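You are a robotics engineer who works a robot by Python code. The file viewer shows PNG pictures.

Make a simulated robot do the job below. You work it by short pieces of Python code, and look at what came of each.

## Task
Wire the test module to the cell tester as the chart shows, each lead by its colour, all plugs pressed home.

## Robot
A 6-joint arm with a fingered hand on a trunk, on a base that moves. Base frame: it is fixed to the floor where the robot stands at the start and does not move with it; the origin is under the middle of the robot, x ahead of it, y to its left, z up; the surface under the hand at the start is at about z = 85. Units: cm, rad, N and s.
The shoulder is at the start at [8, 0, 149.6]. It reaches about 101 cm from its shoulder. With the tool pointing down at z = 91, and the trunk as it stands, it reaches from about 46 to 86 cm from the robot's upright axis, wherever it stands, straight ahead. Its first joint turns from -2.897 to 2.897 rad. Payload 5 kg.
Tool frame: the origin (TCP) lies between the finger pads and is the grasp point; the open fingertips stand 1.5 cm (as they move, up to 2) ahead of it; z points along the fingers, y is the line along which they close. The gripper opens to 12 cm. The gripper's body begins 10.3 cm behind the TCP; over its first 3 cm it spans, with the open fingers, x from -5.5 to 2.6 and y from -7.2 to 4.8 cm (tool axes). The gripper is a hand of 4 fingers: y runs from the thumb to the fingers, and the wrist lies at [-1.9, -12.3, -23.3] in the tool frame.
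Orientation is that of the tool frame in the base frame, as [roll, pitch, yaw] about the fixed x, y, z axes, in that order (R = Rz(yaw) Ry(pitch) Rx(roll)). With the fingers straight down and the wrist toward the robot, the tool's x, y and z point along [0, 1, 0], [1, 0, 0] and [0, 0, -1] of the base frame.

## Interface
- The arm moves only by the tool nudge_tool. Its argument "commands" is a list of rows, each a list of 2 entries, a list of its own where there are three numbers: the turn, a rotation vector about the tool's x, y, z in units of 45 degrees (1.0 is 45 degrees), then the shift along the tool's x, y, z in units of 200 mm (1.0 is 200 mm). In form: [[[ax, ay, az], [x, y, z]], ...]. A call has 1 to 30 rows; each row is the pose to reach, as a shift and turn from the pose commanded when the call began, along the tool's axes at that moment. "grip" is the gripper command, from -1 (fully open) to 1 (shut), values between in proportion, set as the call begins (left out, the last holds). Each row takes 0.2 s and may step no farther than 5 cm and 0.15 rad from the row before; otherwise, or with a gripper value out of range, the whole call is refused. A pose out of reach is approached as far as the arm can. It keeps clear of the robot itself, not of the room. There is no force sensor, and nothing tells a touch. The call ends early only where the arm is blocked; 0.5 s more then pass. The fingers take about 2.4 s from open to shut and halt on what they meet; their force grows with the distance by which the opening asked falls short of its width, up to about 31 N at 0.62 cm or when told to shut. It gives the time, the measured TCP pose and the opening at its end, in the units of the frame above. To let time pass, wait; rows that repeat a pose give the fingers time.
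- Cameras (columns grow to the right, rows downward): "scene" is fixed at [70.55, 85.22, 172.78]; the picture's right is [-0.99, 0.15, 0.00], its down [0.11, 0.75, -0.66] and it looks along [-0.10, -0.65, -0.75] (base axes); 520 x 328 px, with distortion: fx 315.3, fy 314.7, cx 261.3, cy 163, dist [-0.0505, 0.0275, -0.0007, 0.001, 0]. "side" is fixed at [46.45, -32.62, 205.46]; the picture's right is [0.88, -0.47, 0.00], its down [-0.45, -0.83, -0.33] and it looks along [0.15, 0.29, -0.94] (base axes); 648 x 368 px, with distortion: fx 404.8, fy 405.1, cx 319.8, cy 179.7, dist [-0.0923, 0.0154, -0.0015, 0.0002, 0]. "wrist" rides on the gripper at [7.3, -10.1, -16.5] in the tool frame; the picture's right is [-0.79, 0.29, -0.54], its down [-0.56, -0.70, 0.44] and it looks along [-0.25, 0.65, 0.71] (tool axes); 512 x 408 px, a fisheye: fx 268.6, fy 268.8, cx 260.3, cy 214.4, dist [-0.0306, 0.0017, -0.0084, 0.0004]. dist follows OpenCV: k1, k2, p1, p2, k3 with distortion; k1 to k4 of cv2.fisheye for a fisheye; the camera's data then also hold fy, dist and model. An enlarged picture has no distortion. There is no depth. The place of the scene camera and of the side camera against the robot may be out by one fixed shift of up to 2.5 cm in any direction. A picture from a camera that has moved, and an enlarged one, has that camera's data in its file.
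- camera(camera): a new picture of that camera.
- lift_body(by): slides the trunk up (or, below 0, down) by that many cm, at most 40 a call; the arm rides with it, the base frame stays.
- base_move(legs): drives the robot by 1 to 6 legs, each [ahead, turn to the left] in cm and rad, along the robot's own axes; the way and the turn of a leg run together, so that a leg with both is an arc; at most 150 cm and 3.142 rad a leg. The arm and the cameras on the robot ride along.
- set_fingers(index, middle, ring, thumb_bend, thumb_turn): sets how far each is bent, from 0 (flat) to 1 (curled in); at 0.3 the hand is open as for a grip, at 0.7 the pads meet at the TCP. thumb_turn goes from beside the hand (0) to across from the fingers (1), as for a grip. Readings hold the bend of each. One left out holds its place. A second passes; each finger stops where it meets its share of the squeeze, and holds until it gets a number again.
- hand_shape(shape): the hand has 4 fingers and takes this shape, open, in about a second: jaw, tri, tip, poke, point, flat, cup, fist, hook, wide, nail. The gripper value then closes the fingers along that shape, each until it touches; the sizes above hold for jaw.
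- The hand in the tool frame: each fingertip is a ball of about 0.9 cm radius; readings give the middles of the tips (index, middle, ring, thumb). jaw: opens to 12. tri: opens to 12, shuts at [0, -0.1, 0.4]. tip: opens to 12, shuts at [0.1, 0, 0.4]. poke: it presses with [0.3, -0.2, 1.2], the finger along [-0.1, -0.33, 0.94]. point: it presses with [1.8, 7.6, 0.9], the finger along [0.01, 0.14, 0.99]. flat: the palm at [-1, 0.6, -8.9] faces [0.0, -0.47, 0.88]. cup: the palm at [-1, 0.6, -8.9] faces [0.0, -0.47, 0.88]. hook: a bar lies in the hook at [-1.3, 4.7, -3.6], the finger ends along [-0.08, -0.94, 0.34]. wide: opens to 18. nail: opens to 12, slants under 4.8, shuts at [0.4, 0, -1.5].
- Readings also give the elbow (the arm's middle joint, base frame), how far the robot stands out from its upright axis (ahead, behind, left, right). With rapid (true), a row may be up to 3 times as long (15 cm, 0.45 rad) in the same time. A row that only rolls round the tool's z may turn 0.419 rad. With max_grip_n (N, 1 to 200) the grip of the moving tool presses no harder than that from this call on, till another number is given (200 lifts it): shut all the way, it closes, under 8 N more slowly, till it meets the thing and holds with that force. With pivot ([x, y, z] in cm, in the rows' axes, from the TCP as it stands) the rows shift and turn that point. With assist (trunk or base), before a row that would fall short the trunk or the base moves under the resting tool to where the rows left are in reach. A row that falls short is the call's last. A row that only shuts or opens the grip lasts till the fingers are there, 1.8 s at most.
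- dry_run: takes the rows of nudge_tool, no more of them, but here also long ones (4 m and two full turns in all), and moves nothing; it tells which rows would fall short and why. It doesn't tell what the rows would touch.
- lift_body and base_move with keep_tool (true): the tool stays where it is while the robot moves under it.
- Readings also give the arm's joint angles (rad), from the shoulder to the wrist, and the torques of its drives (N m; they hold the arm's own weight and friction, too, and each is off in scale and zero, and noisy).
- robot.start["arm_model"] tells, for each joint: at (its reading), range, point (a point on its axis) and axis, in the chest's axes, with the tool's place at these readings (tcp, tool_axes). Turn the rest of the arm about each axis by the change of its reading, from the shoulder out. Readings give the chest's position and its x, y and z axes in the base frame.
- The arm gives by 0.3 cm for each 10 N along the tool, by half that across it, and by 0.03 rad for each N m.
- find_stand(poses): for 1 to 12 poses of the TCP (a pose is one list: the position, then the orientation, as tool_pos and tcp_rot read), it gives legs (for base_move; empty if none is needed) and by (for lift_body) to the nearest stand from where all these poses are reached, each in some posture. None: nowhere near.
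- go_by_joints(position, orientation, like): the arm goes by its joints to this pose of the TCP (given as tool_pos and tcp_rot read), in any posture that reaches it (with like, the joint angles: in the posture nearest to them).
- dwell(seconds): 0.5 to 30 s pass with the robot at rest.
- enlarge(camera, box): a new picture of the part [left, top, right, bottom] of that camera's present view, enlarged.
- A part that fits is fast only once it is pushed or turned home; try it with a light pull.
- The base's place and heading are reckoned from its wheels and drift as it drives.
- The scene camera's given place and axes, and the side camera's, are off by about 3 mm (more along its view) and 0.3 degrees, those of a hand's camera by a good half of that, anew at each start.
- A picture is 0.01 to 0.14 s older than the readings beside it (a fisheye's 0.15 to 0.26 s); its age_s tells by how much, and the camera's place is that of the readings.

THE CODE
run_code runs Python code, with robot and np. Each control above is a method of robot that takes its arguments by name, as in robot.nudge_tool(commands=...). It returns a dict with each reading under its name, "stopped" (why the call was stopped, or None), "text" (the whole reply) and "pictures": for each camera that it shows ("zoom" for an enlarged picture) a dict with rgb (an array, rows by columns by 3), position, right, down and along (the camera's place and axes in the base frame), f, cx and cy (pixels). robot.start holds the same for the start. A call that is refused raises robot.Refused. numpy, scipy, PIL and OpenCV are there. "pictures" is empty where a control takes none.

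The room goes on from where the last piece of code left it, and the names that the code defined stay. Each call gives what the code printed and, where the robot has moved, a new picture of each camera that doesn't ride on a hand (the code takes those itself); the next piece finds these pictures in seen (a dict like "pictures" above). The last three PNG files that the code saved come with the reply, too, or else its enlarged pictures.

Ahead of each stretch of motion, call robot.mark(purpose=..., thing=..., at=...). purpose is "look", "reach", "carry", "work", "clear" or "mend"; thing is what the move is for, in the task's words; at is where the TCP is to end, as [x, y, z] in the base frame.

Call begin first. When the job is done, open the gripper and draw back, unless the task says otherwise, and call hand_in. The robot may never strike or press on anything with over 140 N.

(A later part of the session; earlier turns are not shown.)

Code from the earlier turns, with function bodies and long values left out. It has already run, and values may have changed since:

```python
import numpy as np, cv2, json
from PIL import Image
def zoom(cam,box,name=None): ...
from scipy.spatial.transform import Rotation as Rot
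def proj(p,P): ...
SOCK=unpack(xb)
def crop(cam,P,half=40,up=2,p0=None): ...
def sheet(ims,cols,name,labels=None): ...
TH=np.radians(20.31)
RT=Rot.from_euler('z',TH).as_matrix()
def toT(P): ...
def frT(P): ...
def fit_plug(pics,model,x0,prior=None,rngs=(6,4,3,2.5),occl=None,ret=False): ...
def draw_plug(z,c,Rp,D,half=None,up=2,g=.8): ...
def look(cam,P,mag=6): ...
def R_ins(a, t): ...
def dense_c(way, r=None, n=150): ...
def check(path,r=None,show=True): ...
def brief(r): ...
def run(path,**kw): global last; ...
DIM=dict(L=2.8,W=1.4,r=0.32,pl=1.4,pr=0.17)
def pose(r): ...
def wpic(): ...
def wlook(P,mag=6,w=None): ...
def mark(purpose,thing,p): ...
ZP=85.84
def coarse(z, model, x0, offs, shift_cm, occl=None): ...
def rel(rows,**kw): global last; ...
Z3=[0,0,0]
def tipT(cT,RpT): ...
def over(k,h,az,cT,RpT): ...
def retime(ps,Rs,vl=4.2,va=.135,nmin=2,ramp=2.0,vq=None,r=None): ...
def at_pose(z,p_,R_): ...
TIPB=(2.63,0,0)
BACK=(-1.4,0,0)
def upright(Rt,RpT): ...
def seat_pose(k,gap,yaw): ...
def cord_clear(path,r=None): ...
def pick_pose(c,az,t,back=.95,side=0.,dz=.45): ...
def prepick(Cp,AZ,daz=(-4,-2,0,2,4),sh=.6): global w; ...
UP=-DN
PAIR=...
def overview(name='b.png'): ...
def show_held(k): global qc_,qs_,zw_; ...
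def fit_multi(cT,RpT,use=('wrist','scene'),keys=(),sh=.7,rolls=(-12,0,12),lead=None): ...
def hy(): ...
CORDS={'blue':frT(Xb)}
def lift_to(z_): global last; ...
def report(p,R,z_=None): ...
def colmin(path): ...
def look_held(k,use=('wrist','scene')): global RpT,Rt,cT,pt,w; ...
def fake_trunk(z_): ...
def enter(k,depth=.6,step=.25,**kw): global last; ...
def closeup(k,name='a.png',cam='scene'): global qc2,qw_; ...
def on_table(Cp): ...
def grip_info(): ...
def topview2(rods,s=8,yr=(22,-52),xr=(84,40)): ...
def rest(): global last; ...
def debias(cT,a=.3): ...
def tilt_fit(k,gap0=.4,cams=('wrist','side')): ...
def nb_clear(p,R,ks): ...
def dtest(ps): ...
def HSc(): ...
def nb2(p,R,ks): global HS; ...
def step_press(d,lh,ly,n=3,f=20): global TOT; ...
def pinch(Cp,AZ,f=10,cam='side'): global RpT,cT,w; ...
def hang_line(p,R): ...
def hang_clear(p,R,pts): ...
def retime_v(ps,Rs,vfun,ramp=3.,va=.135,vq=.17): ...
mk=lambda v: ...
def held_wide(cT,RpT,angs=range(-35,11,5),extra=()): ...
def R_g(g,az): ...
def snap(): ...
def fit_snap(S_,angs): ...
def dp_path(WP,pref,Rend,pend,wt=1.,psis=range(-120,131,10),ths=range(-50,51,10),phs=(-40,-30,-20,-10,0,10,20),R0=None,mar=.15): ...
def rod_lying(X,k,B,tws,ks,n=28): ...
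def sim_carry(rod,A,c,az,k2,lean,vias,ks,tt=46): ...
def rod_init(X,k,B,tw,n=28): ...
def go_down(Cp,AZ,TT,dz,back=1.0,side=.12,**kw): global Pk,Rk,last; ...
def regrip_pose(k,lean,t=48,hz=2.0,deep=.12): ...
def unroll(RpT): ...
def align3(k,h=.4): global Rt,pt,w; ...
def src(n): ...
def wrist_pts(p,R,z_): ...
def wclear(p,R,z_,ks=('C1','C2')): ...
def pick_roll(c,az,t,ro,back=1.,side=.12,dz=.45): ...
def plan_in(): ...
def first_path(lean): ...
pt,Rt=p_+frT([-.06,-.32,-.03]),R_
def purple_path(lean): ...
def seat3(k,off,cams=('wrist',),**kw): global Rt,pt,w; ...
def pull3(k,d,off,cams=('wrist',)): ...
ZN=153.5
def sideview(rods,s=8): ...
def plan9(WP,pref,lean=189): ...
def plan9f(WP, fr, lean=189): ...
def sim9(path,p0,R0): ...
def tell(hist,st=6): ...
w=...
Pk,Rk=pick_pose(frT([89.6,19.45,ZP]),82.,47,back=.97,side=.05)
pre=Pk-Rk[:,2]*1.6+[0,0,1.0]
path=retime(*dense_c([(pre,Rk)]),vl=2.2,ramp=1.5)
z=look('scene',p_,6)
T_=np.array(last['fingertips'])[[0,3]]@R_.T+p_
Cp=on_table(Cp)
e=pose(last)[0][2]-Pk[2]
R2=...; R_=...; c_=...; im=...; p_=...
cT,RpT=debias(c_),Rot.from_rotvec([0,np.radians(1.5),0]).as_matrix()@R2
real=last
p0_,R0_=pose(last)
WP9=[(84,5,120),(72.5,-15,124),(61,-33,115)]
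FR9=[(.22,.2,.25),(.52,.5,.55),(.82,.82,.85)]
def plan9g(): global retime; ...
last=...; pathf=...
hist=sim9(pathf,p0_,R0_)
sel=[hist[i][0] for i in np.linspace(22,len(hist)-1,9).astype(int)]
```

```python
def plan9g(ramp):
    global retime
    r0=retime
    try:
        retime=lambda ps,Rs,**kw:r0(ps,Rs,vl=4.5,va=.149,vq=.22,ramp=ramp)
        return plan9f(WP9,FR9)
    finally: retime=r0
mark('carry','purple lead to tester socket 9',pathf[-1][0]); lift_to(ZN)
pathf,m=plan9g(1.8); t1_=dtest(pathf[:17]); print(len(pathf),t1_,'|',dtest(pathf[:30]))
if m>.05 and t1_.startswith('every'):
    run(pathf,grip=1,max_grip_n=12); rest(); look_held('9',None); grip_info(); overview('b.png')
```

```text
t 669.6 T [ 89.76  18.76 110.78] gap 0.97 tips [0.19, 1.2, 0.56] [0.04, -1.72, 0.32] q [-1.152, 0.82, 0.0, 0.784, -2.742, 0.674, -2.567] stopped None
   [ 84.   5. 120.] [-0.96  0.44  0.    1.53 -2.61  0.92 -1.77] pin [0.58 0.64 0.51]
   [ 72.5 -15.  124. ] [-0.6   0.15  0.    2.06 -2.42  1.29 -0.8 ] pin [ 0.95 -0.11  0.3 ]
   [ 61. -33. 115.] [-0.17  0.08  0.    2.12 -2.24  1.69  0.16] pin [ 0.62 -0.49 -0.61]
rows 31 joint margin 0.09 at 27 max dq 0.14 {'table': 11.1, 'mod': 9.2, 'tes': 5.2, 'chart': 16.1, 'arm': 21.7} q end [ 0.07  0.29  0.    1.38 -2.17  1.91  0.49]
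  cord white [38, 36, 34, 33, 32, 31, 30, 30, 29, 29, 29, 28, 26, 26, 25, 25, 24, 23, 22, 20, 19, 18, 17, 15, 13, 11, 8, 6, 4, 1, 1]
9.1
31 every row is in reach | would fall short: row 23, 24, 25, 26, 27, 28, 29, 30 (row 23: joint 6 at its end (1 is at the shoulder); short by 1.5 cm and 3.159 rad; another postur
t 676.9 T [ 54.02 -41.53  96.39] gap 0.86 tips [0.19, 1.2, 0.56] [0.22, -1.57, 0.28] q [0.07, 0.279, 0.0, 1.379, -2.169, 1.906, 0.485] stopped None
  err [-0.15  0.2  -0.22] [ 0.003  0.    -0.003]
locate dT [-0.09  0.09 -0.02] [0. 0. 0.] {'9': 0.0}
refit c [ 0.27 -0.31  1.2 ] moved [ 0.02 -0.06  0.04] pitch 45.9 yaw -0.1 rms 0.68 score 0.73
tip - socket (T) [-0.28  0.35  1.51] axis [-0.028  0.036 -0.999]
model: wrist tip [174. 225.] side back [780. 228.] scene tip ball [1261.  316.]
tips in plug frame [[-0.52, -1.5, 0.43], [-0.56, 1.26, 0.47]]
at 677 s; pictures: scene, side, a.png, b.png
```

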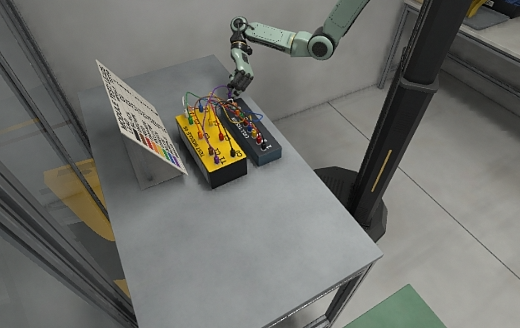

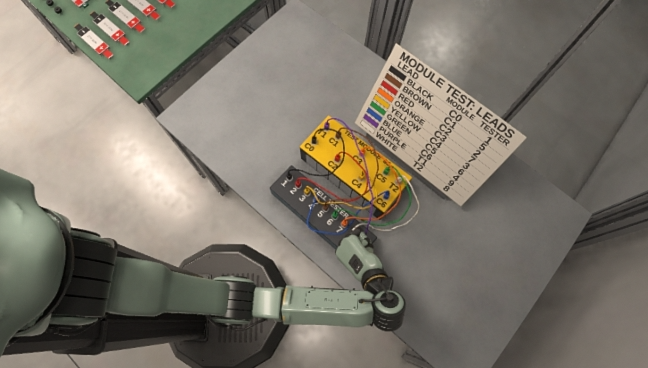

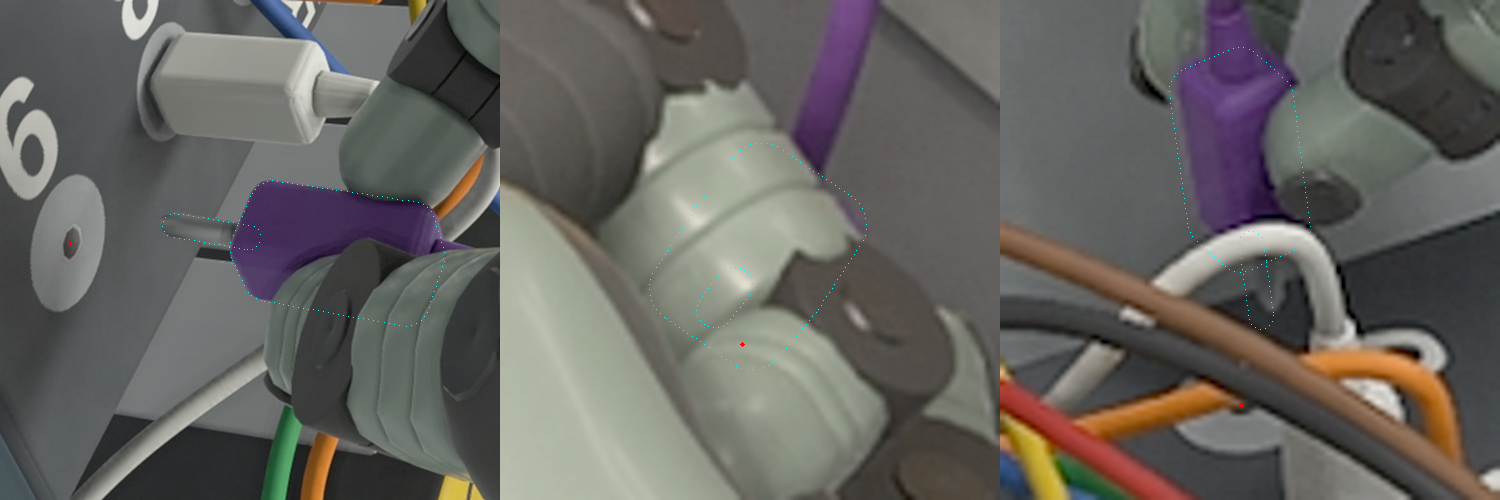

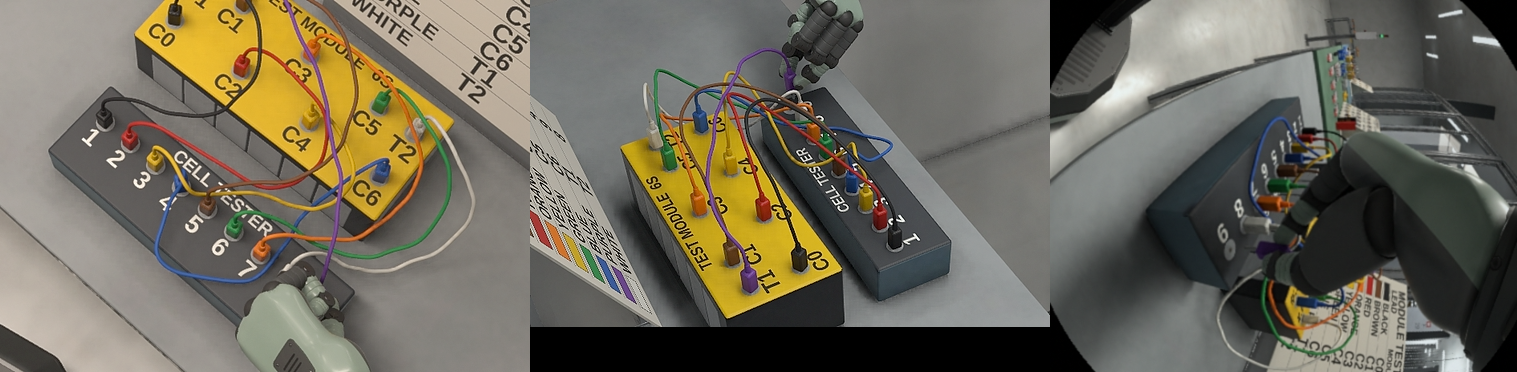

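```python
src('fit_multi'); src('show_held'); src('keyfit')
z=look('scene',pt+Rt@cT-[0,0,.8]); c0=proj(z,pt+Rt@cT-[0,0,.8])[0]; u0,v0=int(c0[0])-30,int(c0[1])-34
im=cv2.resize((255*(z['rgb'][v0:v0+76,u0:u0+60]/255.)**.6).astype(np.uint8),None,fx=11,fy=11,interpolation=cv2.INTER_CUBIC); im2=im.copy()
for nm,P in (('tipb',TIPB),('back',BACK)):
    uv=(proj(z,pt+Rt@(cT+RpT@P))[0]-[u0,v0]+.5)*11; cv2.circle(im2,(int(uv[0]),int(uv[1])),3,(0,255,255),-1); print(nm,uv.round(0))
sheet([im,im2],2,'a.png'); zs9,o9=z,(u0,v0)
```

```text
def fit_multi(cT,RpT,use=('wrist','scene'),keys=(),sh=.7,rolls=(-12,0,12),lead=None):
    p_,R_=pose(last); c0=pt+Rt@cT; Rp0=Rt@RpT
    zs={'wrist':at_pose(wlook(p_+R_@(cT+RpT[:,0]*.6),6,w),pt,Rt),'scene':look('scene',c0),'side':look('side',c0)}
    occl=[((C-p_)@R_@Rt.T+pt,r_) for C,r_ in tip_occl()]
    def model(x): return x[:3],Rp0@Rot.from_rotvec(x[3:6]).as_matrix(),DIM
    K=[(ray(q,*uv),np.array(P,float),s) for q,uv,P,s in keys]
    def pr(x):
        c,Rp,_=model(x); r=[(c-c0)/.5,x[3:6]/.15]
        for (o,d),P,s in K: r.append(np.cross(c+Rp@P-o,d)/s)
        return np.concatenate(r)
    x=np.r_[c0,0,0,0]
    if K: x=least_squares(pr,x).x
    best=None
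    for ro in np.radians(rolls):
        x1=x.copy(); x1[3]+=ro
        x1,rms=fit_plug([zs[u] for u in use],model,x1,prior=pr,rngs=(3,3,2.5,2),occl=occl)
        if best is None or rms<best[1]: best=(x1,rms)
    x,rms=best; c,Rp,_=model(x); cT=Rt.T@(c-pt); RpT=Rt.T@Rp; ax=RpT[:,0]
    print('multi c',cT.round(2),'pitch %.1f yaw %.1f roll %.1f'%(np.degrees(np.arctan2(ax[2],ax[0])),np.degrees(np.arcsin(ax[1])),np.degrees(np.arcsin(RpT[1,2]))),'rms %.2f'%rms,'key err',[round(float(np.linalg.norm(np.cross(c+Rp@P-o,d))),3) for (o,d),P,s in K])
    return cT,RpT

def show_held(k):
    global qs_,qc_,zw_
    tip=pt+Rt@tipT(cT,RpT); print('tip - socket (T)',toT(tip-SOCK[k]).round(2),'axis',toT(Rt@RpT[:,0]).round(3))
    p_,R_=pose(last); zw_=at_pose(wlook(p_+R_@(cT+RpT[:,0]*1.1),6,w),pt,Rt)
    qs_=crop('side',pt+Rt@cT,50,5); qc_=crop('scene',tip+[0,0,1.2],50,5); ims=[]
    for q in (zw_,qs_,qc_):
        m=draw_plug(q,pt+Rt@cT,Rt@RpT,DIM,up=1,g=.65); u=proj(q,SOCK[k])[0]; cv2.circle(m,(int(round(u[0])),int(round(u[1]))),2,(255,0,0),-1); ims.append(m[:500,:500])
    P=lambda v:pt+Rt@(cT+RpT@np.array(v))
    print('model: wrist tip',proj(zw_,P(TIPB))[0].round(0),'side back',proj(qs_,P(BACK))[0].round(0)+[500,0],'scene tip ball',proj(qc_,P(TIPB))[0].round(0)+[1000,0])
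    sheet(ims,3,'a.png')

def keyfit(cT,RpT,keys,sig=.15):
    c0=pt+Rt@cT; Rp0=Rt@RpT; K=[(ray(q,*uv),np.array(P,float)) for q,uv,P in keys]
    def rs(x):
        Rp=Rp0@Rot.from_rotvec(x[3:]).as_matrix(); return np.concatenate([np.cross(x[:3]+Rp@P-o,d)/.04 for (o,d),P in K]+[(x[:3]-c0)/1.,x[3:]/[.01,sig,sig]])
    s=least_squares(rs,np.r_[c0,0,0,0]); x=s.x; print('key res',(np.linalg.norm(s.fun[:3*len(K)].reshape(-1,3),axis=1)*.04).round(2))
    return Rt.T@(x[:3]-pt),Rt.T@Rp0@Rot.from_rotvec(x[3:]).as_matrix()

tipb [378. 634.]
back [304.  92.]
at 677 s; pictures: a.png
```

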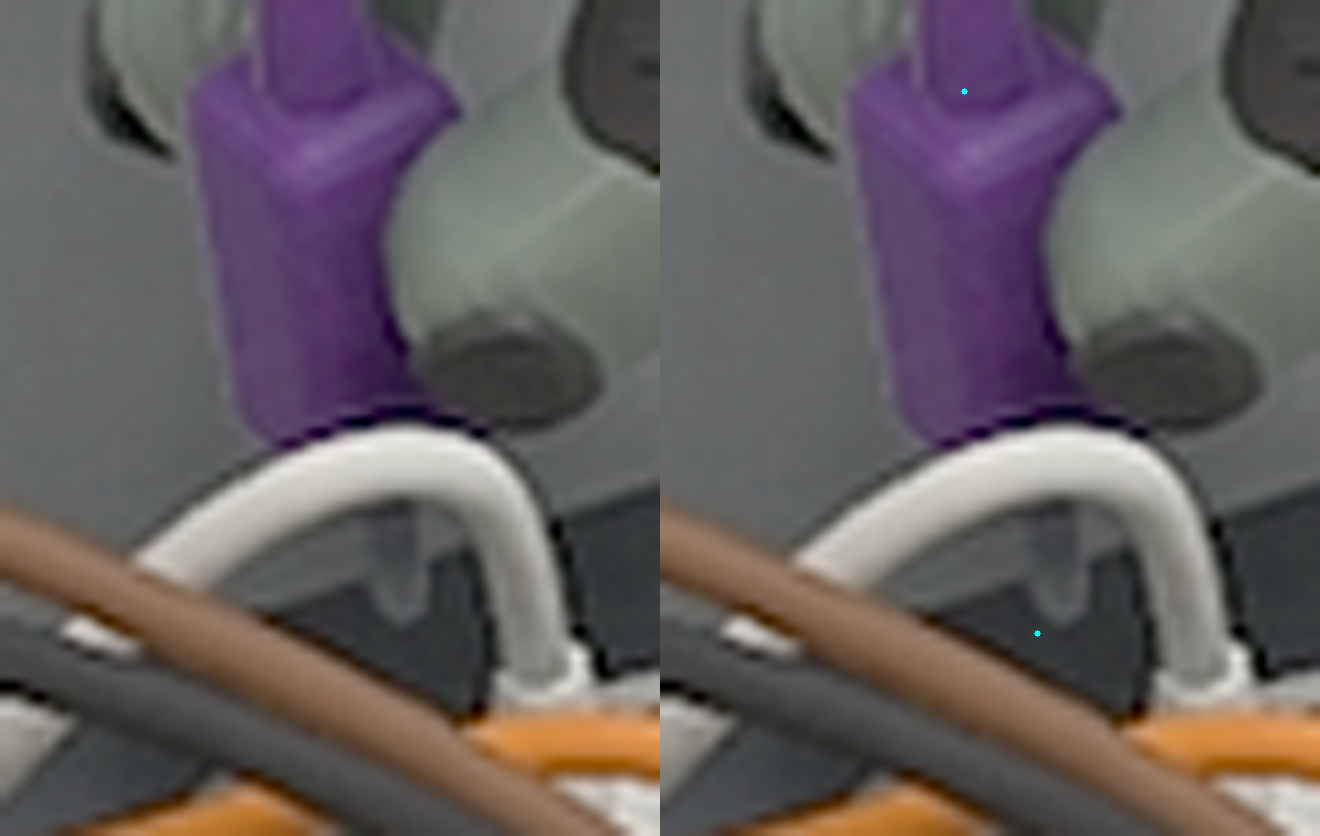

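```python
def k9(u,v): return (o9[0]+u/11-.5,o9[1]+v/11-.5)
keys=[(zs9,k9(400,596),TIPB,.02),(zs9,k9(318,72),BACK,.03)]
cT,RpT=fit_multi(cT,unroll(RpT),('wrist',),keys=keys,rolls=(0,)); show_held('9'); grip_info()
R1=upright(Rt,RpT); p1=SOCK['9']+[0,0,-1.4]-R1@tipT(cT,RpT); print(report(p1,R1)[:64],report(p1+[0,0,1.8],R1)[:64],nb2(p1,R1,['8']))
```

```text
multi c [ 0.31 -0.4   1.02] pitch 43.9 yaw -1.2 roll -3.0 rms 0.57 key err [0.01, 0.034]
tip - socket (T) [-0.51  0.17  1.61] axis [-0.061  0.011 -0.998]
model: wrist tip [171. 224.] side back [776. 219.] scene tip ball [1260.  315.]
tips in plug frame [[-0.44, -1.6, 0.17], [-0.43, 1.15, 0.43]]
q [ 0.08  0.27  0.    1.29 -2.17  1.83  0.35] m 0.18 col 11.8 {' q [ 0.08  0.26  0.    1.35 -2.16  1.86  0.4 ] m 0.15 col 11.8 {' {'8': 0.31}
at 677 s; pictures: a.png
```

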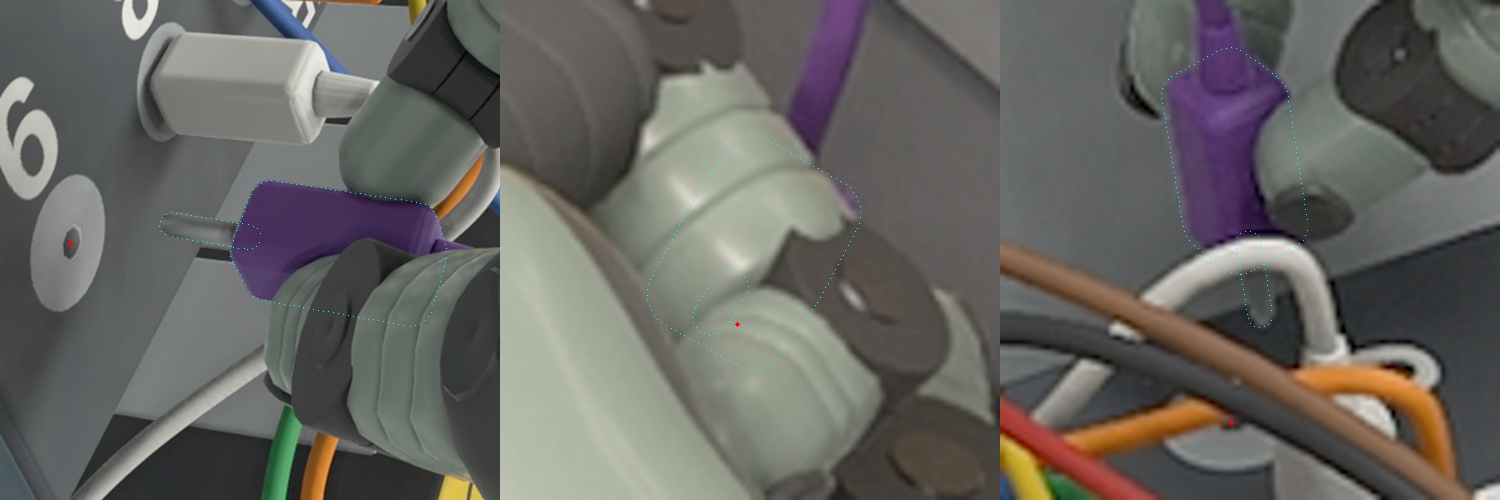

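```python
align3('9',h=.45)
```

```text
t 678.2 T [ 54.42 -41.57  95.18] gap 0.8 tips [0.19, 1.2, 0.56] [0.24, -1.56, 0.44] q [0.08, 0.267, 0.0, 1.34, -2.152, 1.861, 0.394] stopped None
  tq [0.52, 16.36, -0.82, 9.23, 1.99, 0.2, 0.18]
locate dT [-0.09  0.09 -0.03] [0. 0. 0.] {'9': 0.0}
tip - socket (T) [0.13 0.07 0.44] axis [ 0.006  0.003 -1.   ]
model: wrist tip [171. 224.] side back [772. 225.] scene tip ball [1261.  312.]
tip - socket [0.13 0.07 0.44] axis [ 0.006  0.003 -1.   ]
[[0.19, 1.2, 0.56], [0.24, -1.56, 0.44]]
at 679 s; pictures: scene, side, a.png, b.png
```

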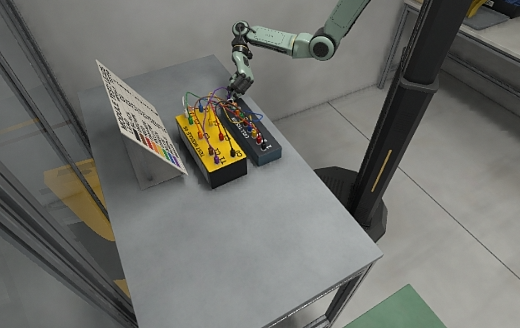

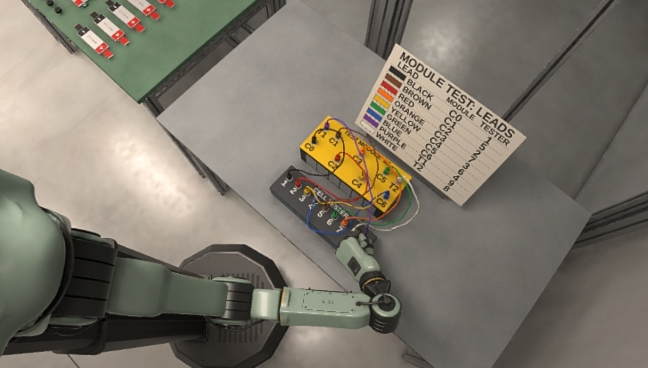

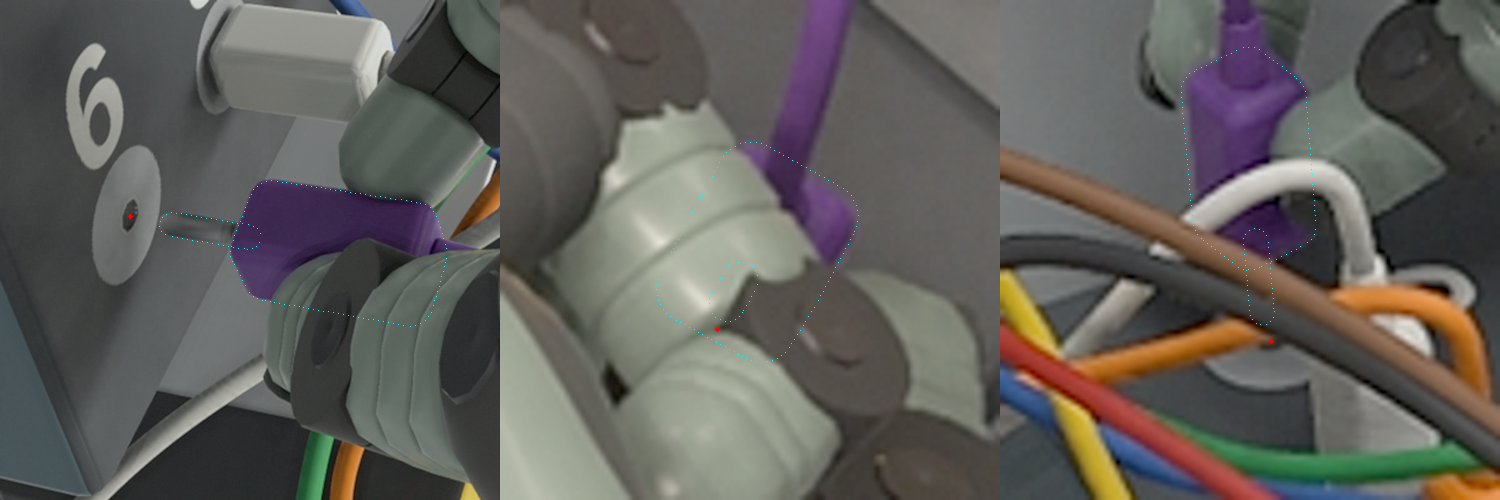

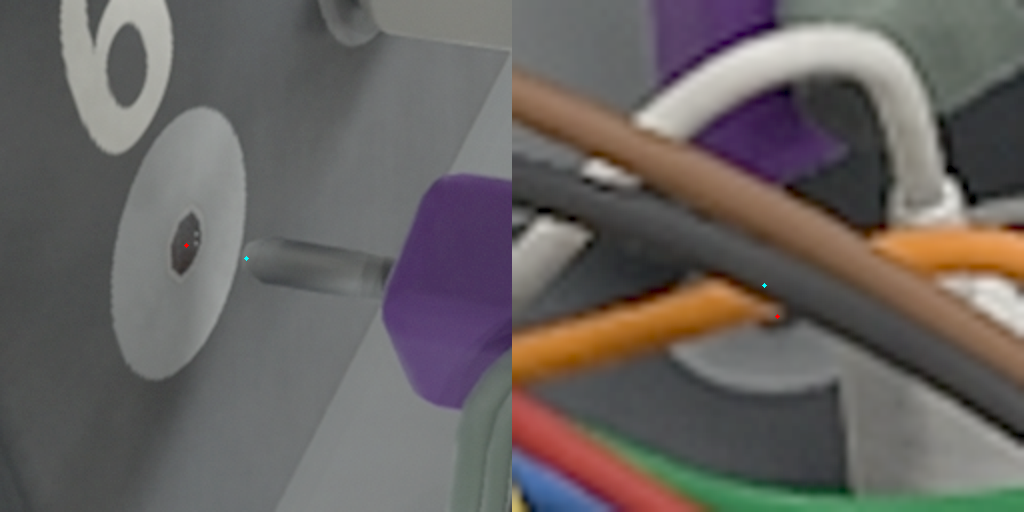

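```python
def tilt3(k,gap,off,cams=('wrist','scene')):
    global w,pt,Rt
    p_,R_=pose(last); pt,Rt=p_+frT(off),R_; w=wpic(); x=tilt_fit(k,gap,cams); closeup(k,'b.png'); return x
enter('9',.7); TOT=np.zeros(3); step_press(.45,-.12,-.12,f=14); tilt3('9',.65,(-.09,.09,-.03),('wrist',))
```

```text
t 680.7 T [ 54.28 -41.62  94.22] gap 0.86 tips [0.19, 1.2, 0.56] [0.08, -1.59, 0.28] q [0.084, 0.269, 0.0, 1.307, -2.161, 1.845, 0.365] stopped None
t 681.6 T [ 54.38 -41.79  93.81] gap 0.85 tips [0.19, 1.2, 0.56] [0.03, -1.46, 0.28] q [0.082, 0.276, 0.0, 1.29, -2.168, 1.838, 0.356] stopped None
  tq [0.47, 15.29, -0.44, 7.72, 0.82, -0.46, 0.28]
[0.55, 15.49, -0.63, 7.71, 0.79, -0.39, 0.22] [[0.19, 1.2, 0.56], [0.03, -1.46, 0.28]]
gap 0.55 yaw 103 top leans (x,y) 0.040 -0.007 shift [-0.  0.] rms 0.30
tip - socket [ 0.07 -0.14 -0.94] axis [ 0.002 -0.004 -1.   ]
at 682 s; pictures: scene, side, a.png, b.png
```

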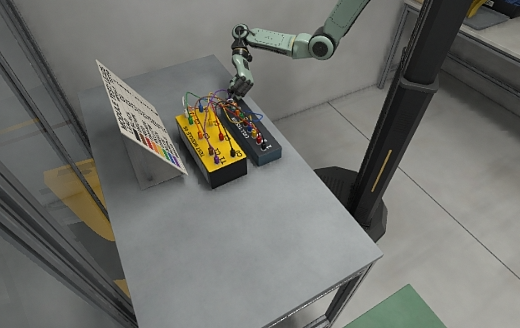

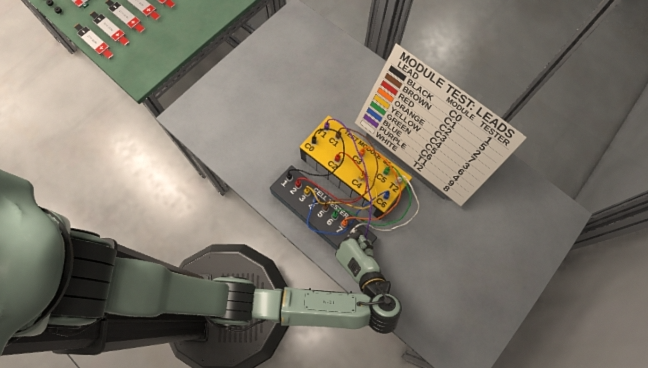

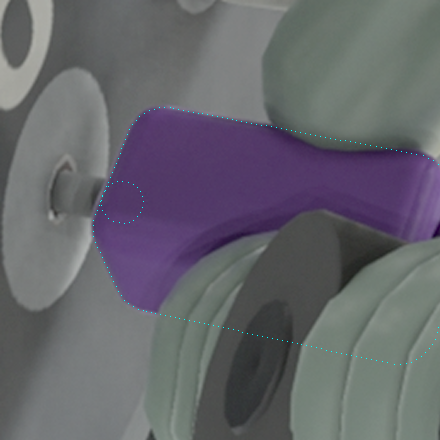

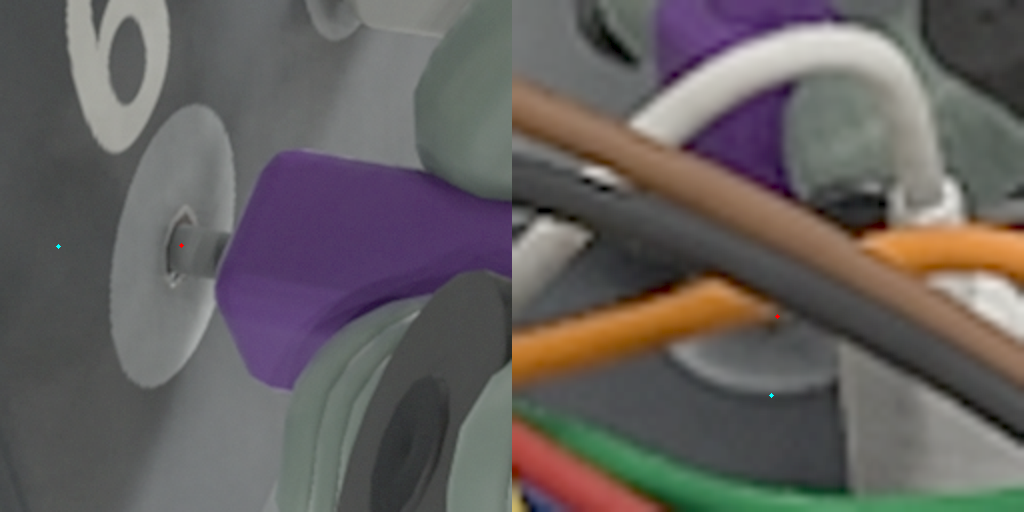

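```python
step_press(1.35,-.17,-.15,n=5,f=17); g=seat3('9',(-.09,.09,-.03),name='b.png')
if g[0]<.1: pull3('9',1.3,(-.09,.09,-.03))
```

```text
t 683.5 T [ 54.45 -41.84  92.89] gap 0.83 tips [0.33, 1.32, 0.47] [0.0, -1.39, 0.21] q [0.082, 0.284, 0.0, 1.25, -2.171, 1.82, 0.325] stopped None
  tq [1.15, 11.5, -0.48, 5.0, -1.56, -1.43, 0.38]
[0.45, 12.07, -0.64, 5.04, -1.28, -1.42, 0.33] [[0.33, 1.32, 0.47], [-0.05, -1.39, 0.25]]
seat 9 wrist gap -0.12 yaw 104 rms 0.89 score 0.98
t 685.3 T [ 54.45 -41.69  93.25] gap 0.92 tips [0.3, 1.23, 0.5] [0.14, -1.6, 0.31] q [0.079, 0.272, 0.0, 1.285, -2.173, 1.831, 0.351] stopped None
  tq [0.55, 19.88, -0.52, 10.85, 3.36, 0.49, 0.0]
seat 9 wrist gap -0.01 yaw 104 rms 0.78 score 0.99
at 685 s; pictures: scene, side, b.png, a.png
```

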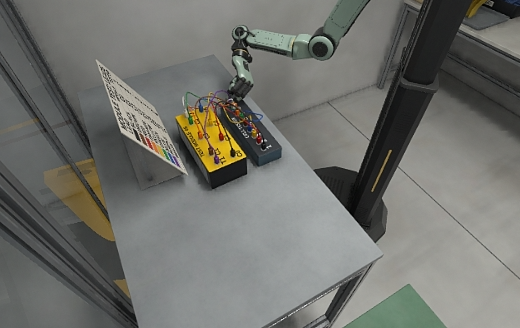

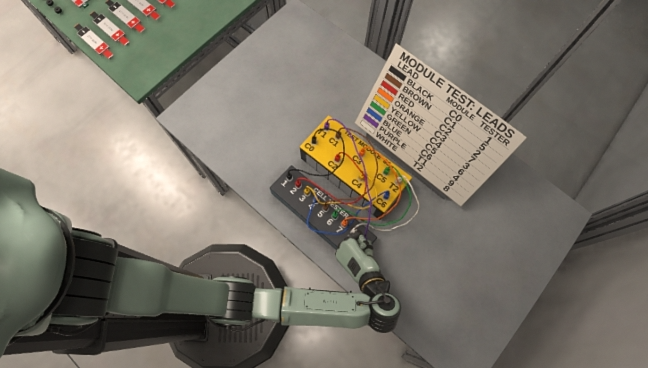

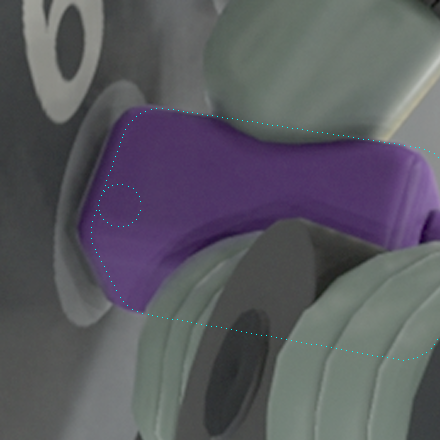

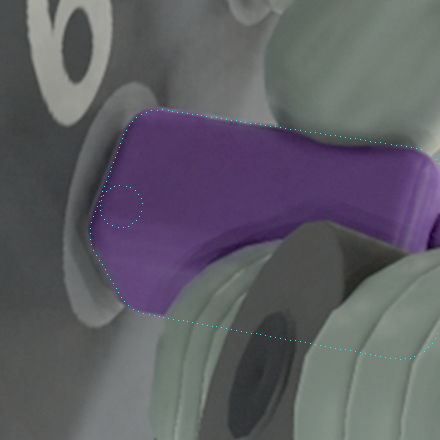

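```python
p_,R_=pose(last); CORDS['purple']=hist[-1][0]@RT.T
o1=(p_-R_[:,2]*2.6+[0,0,.1],R_); o2=(frT((49.5,-44.5,99)),R_ins(180,43)); o3=(frT((45.5,-48,109)),R_ins(165,42))
ps,Rs=dense_c([o1,o2,o3],n=200); path=retime(ps,Rs,vl=3.2,va=.14,vq=.2,ramp=2.2); m=check(path); cord_clear(path); print(colmin(path),dtest(path)); print([nb2(p,R,['8','9']) for p,R in path[:5]],[toT(p).round(1).tolist() for p,R in path])
```

```text
rows 9 joint margin 0.06 at 8 max dq 0.12 {'table': 8.1, 'mod': 9.1, 'tes': 2.2, 'chart': 28.3, 'arm': 19.7} q end [ 0.35  0.13  0.    1.94 -2.03  1.94  0.86]
  cord white [1, 2, 4, 6, 9, 11, 14, 16, 16]
  cord purple [1, 2, 3, 5, 7, 9, 11, 13, 14]
9.8 every row is in reach
[{'8': 0.66, '9': -0.19}, {'8': 1.91, '9': 1.13}, {'8': 4.36, '9': 3.0}, {'8': 6.97, '9': 5.38}, {'8': 9.57, '9': 8.0}] [[54.0, -41.7, 93.7], [52.7, -42.0, 95.1], [50.9, -43.1, 97.1], [49.4, -44.5, 99.1], [48.2, -45.6, 101.5], [47.1, -46.6, 103.9], [46.1, -47.4, 106.5], [45.6, -47.9, 108.4], [45.5, -48.0, 109.0]]
at 685 s; pictures: scene, side
```

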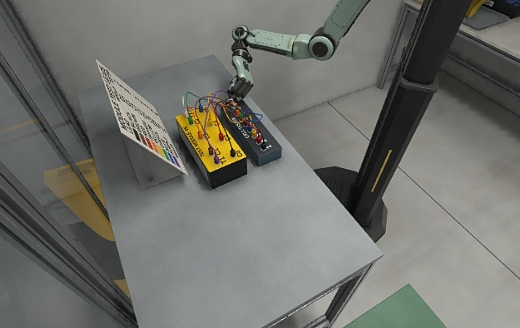

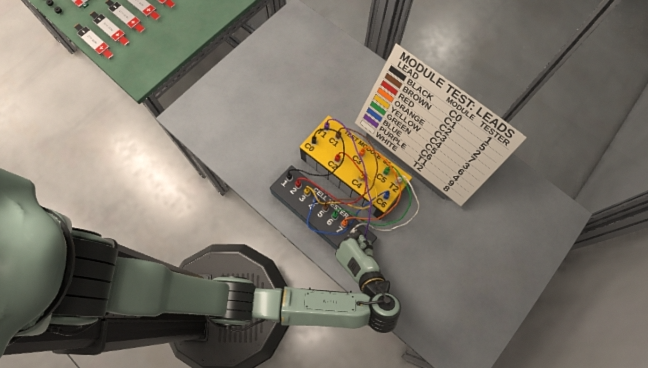

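```python
o3=(frT((46,-53,108)),R_ins(158,42)); o2=(frT((49.5,-45,99)),R_ins(179,43))
ps,Rs=dense_c([o1,o2,o3],n=200); path=retime(ps,Rs,vl=3.2,va=.14,vq=.2,ramp=2.2); m=check(path); t_=dtest(path); print(t_)
if m>.03 and t_.startswith('every'):
    mark('clear','purple lead, plug in socket 9',o3[0]); run([(p_-[0,0,.12],R_)]*2+path[:4],grip=.69,max_grip_n=8)
    run(path[4:],grip=-1); rest(); brief(last); overview('b.png')
```

```text
rows 9 joint margin 0.10 at 2 max dq 0.13 {'table': 8.1, 'mod': 9.1, 'tes': 2.3, 'chart': 28.4, 'arm': 19.8} q end [ 0.38  0.17  0.    1.85 -2.07  1.85  0.86]
every row is in reach
t 687.1 T [ 49.22 -45.25  99.58] gap 1.73 tips [0.25, 1.8, 0.53] [0.05, -1.99, 0.44] q [0.229, 0.168, 0.0, 1.611, -2.114, 1.902, 0.552] stopped None
  err [-0.09  0.03  0.24] [ 0.002  0.003 -0.002]
t 688.6 T [ 45.81 -52.93 107.98] gap 9.96 tips [0.07, 5.79, 0.53] [0.0, -5.92, 0.43] q [0.384, 0.171, 0.0, 1.847, -2.068, 1.847, 0.859] stopped None
  err [-0.19  0.07 -0.02] [ 0.003 -0.004 -0.002]
t 689.1 T [ 45.82 -52.9  107.97] gap 10.77 tips [-0.01, 6.84, 0.31] [-0.05, -7.04, 0.24] q [0.382, 0.171, 0.0, 1.847, -2.068, 1.845, 0.857] stopped None
at 689 s; pictures: scene, side, b.png
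```

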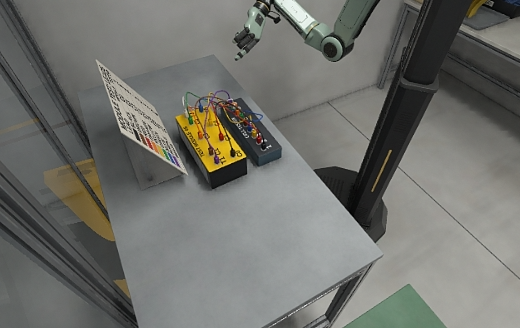

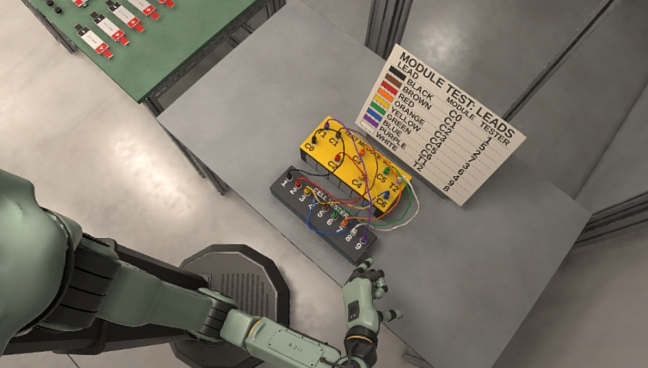

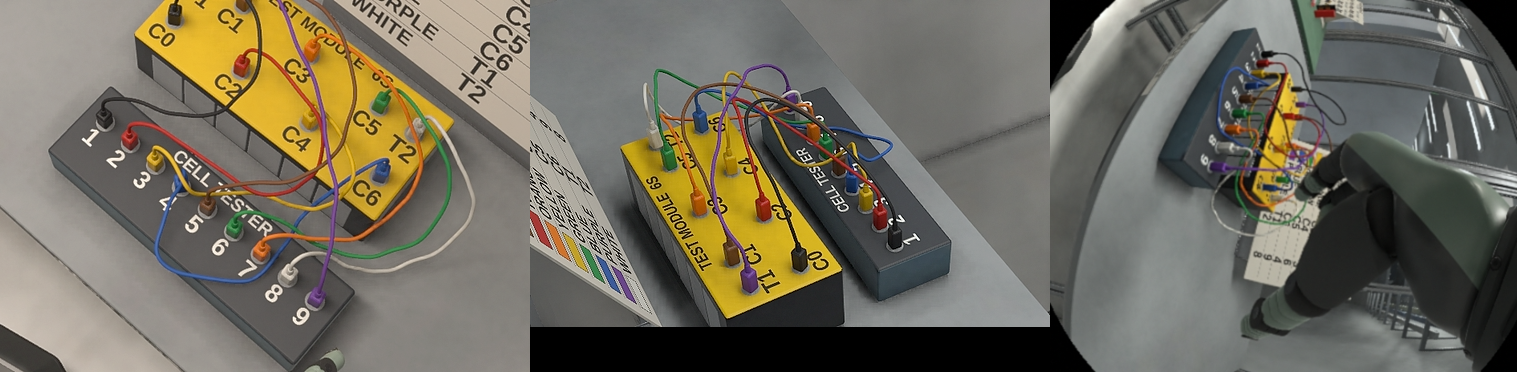

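```python
w=wpic(); ims=[]
for P,mag in ((frT([54.8,-36,92]),4.5),(frT([54.8,-20,92]),6),(frT([70,-22,96]),5)):
    z=wlook(P,mag,w); im=np.rot90((255*(z['rgb']/255.)**.75).astype(np.uint8)); ims.append(cv2.resize(np.ascontiguousarray(im),(510,640)))
sheet(ims,3,'a.png')
z1=zoom('side',[350,35,535,215]); z2=look('scene',frT([70.5,-25,96]),6); z3=look('side',frT([64,-26,94]),3.2)
def fitto(im,W,H):
    s=min(W/im.shape[1],H/im.shape[0]); m=cv2.resize(im,None,fx=s,fy=s,interpolation=cv2.INTER_CUBIC); return cv2.copyMakeBorder(m,0,H-m.shape[0],0,W-m.shape[1],0)
Image.fromarray(np.hstack([fitto(z1['rgb'],600,580),fitto(z3['rgb'],1000,580)])).save('b.png'); Image.fromarray(cv2.resize(z2['rgb'],None,fx=2.4,fy=2.4,interpolation=cv2.INTER_CUBIC)).save('c.png'); print(PAIR)
```

```text
{'black': ('C0', '1'), 'brown': ('C1', '5'), 'red': ('C2', '2'), 'orange': ('C3', '7'), 'yellow': ('C4', '3'), 'green': ('C5', '6'), 'blue': ('C6', '4'), 'purple': ('T1', '9'), 'white': ('T2', '8')}
at 692 s; pictures: a.png, b.png, c.png
```

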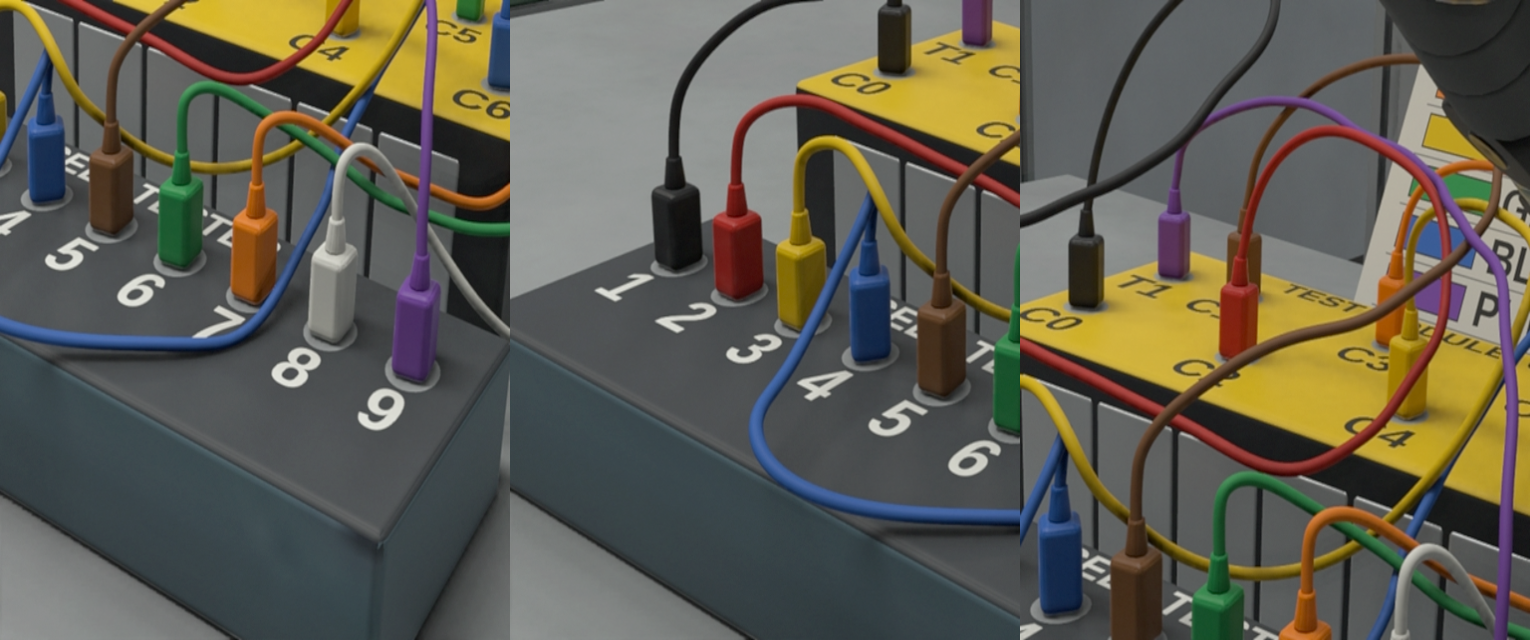

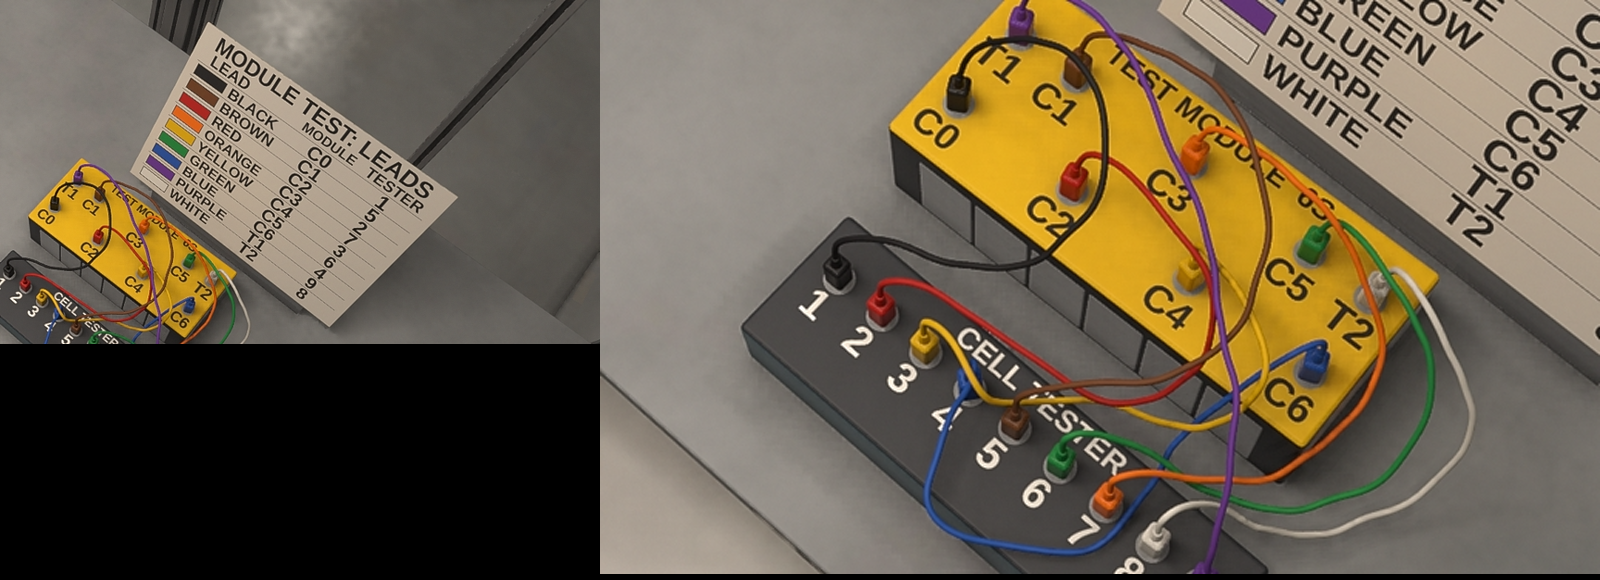

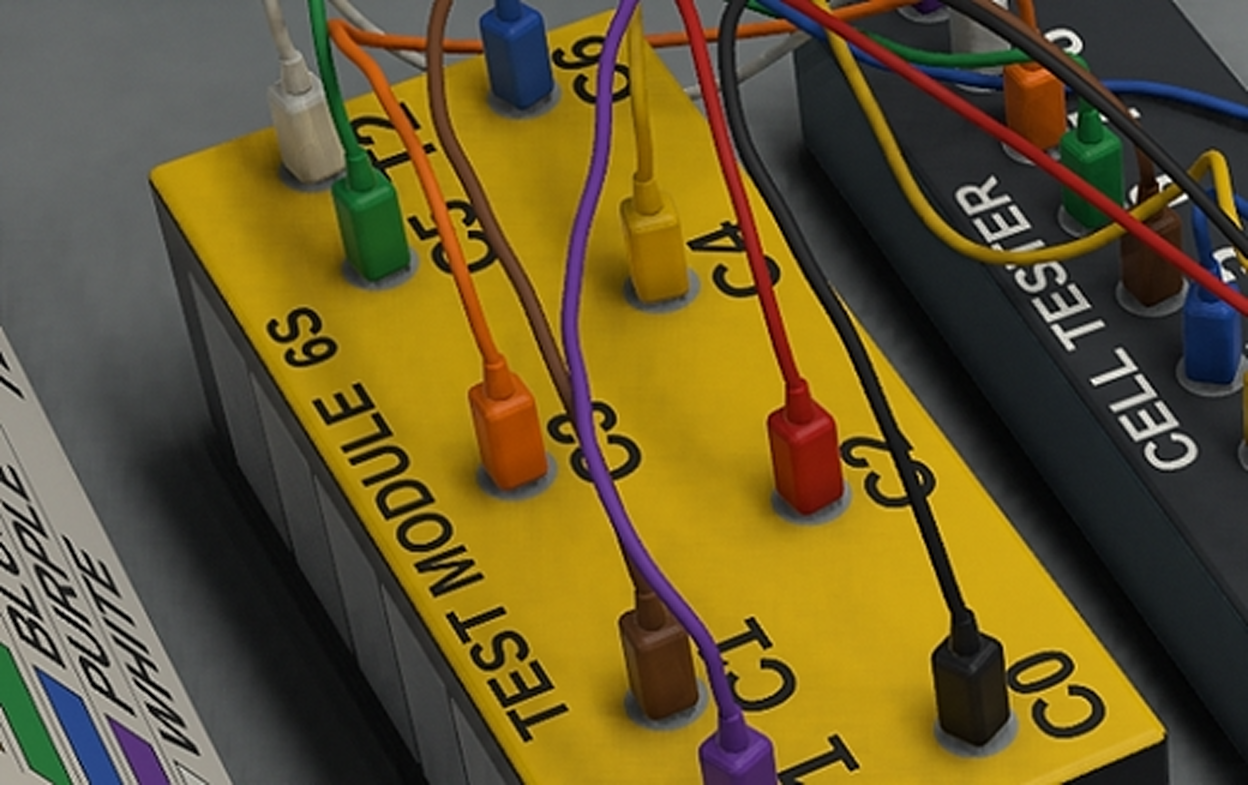

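```python
def gap_of(k,z,sig=.012):
    D=dict(DIM); D['pl']=D['pr']+.01
    def model(x):
        c,Rp=seat_pose(k,x[0],x[1]); return c+[x[2],x[3],0],Rp,D
    best=None
    for g in np.arange(-.1,.8,.1):
        for y in np.radians(np.arange(0,90,10))+TH:
            s,x,d=coarse(z,model,[g,y,0,0],[np.zeros(4)],.05,None)
            if best is None or s>best[0]: best=(s,x)
    y0=best[1][1]; x,rms=fit_plug([z],model,best[1],prior=lambda x:np.r_[x[2:]/sig,(x[1]-y0)/.15],rngs=(2.5,2,2)); g=x[0]; x[0]=0
    return g,rms,model(x)
ims=[]; w=wpic(); p_,R_=pose(last)
for k in ['C0','C1','C2','C3','C4','C5','C6','T1','T2']:
    z=look('scene',SOCK[k]+[0,0,1.2]); g,rms,mo=gap_of(k,z); print(k,'scene gap %.2f rms %.2f'%(g,rms)); ims.append(draw_plug(z,*mo,half=40,up=2.1,g=.7)[:168,:168])
for k in '123456789':
    z=at_pose(wlook(SOCK[k]+[0,0,1.2],6,w),p_+frT([-.09,.09,-.03]),R_); g,rms,mo=gap_of(k,z,.08); print(k,'wrist gap %.2f rms %.2f'%(g,rms)); ims.append(np.ascontiguousarray(np.rot90(cv2.resize(draw_plug(z,*mo,half=int(z['f']*2.6/np.linalg.norm(SOCK[k]-z['position'])),up=1,g=.7),(168,168),interpolation=cv2.INTER_AREA))))
sheet(ims,9,'a.png'); print(last['finger_gap'],toT(pose(last)[0]))
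```

```text
C0 scene gap 0.02 rms 0.69
C1 scene gap -0.01 rms 0.64
C2 scene gap 0.03 rms 0.40
C3 scene gap 0.00 rms 0.43
C4 scene gap -0.04 rms 0.53
C5 scene gap -0.04 rms 0.48
C6 scene gap 0.04 rms 0.58
T1 scene gap -0.01 rms 0.57
T2 scene gap -0.04 rms 0.69
1 wrist gap 0.15 rms 0.57
2 wrist gap 0.03 rms 0.69
3 wrist gap 0.10 rms 0.73
4 wrist gap 0.25 rms 0.80
5 wrist gap 0.13 rms 0.60
6 wrist gap 0.10 rms 0.62
7 wrist gap 0.02 rms 0.60
8 wrist gap -0.03 rms 0.51
9 wrist gap -0.03 rms 0.52
10.77 [ 45.816 -52.901 107.97 ]
at 708 s; pictures: a.png
```

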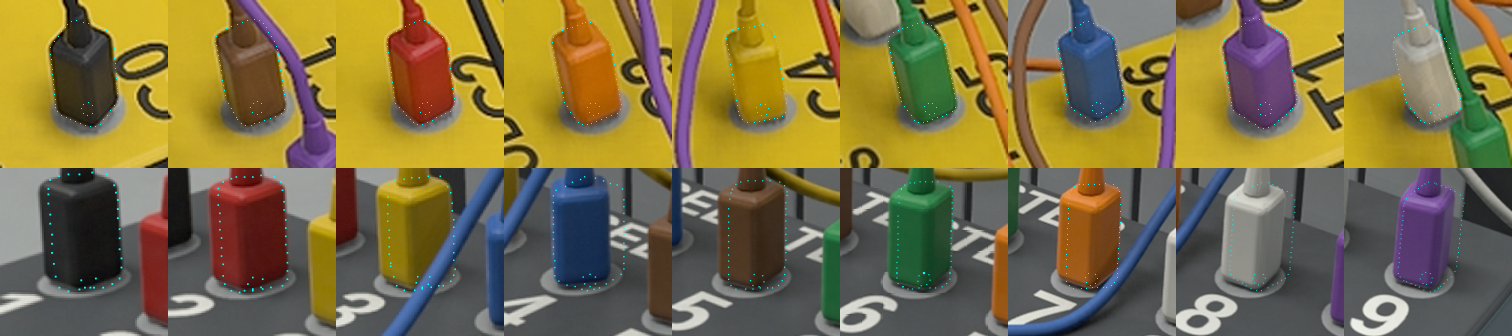

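```python
zs_={k:wlook(SOCK[k]+[0,0,1.2],6,w) for k in '123456789'}; D_=dict(DIM); D_['pl']=D_['pr']+.01; ims=[]
side_dir=np.cross(UP,SOCK['5']-w['position']); side_dir/=np.linalg.norm(side_dir); best=None
for s in np.arange(-.5,.51,.05):
    sc=0
    for k in '2569':
        z=at_pose(zs_[k],p_+side_dir*s,R_); sc+=max(coarse(z,lambda x:(*seat_pose(k,x[0],x[1]),D_),[0,TH+np.radians(y),0,0],[np.zeros(4)],.05,None)[0] for y in (80,90,100))
    if best is None or sc>best[0]: best=(sc,s)
print(best)
for k in '123456789':
    z=at_pose(zs_[k],p_+side_dir*best[1],R_); g,rms,mo=gap_of(k,z,.015); g2,rms2,_=gap_of(k,look('side',SOCK[k]+[0,0,1.2])); print(k,'wrist gap %.2f rms %.2f | side %.2f rms %.2f'%(g,rms,g2,rms2))
    h_=int(z['f']*2.3/np.linalg.norm(SOCK[k]-z['position'])); ims.append(np.ascontiguousarray(np.rot90(cv2.resize(draw_plug(z,*mo,half=h_,up=150/h_,g=.7),(300,300)))))
sheet(ims,5,'a.png')
```

```text
(np.float64(3.8360968450124124), np.float64(-0.10000000000000009))
1 wrist gap 0.07 rms 0.64 | side 0.06 rms 0.61
2 wrist gap 0.12 rms 0.72 | side 0.05 rms 0.58
3 wrist gap 0.06 rms 0.85 | side 0.15 rms 0.51
4 wrist gap 0.13 rms 0.66 | side 0.10 rms 0.65
5 wrist gap 0.16 rms 0.62 | side 0.04 rms 0.52
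6 wrist gap 0.17 rms 0.66 | side 0.02 rms 0.52
7 wrist gap 0.12 rms 0.70 | side 0.13 rms 0.54
8 wrist gap 0.11 rms 0.51 | side 0.05 rms 0.40
9 wrist gap 0.13 rms 0.56 | side 0.17 rms 0.48
at 724 s; pictures: a.png
```

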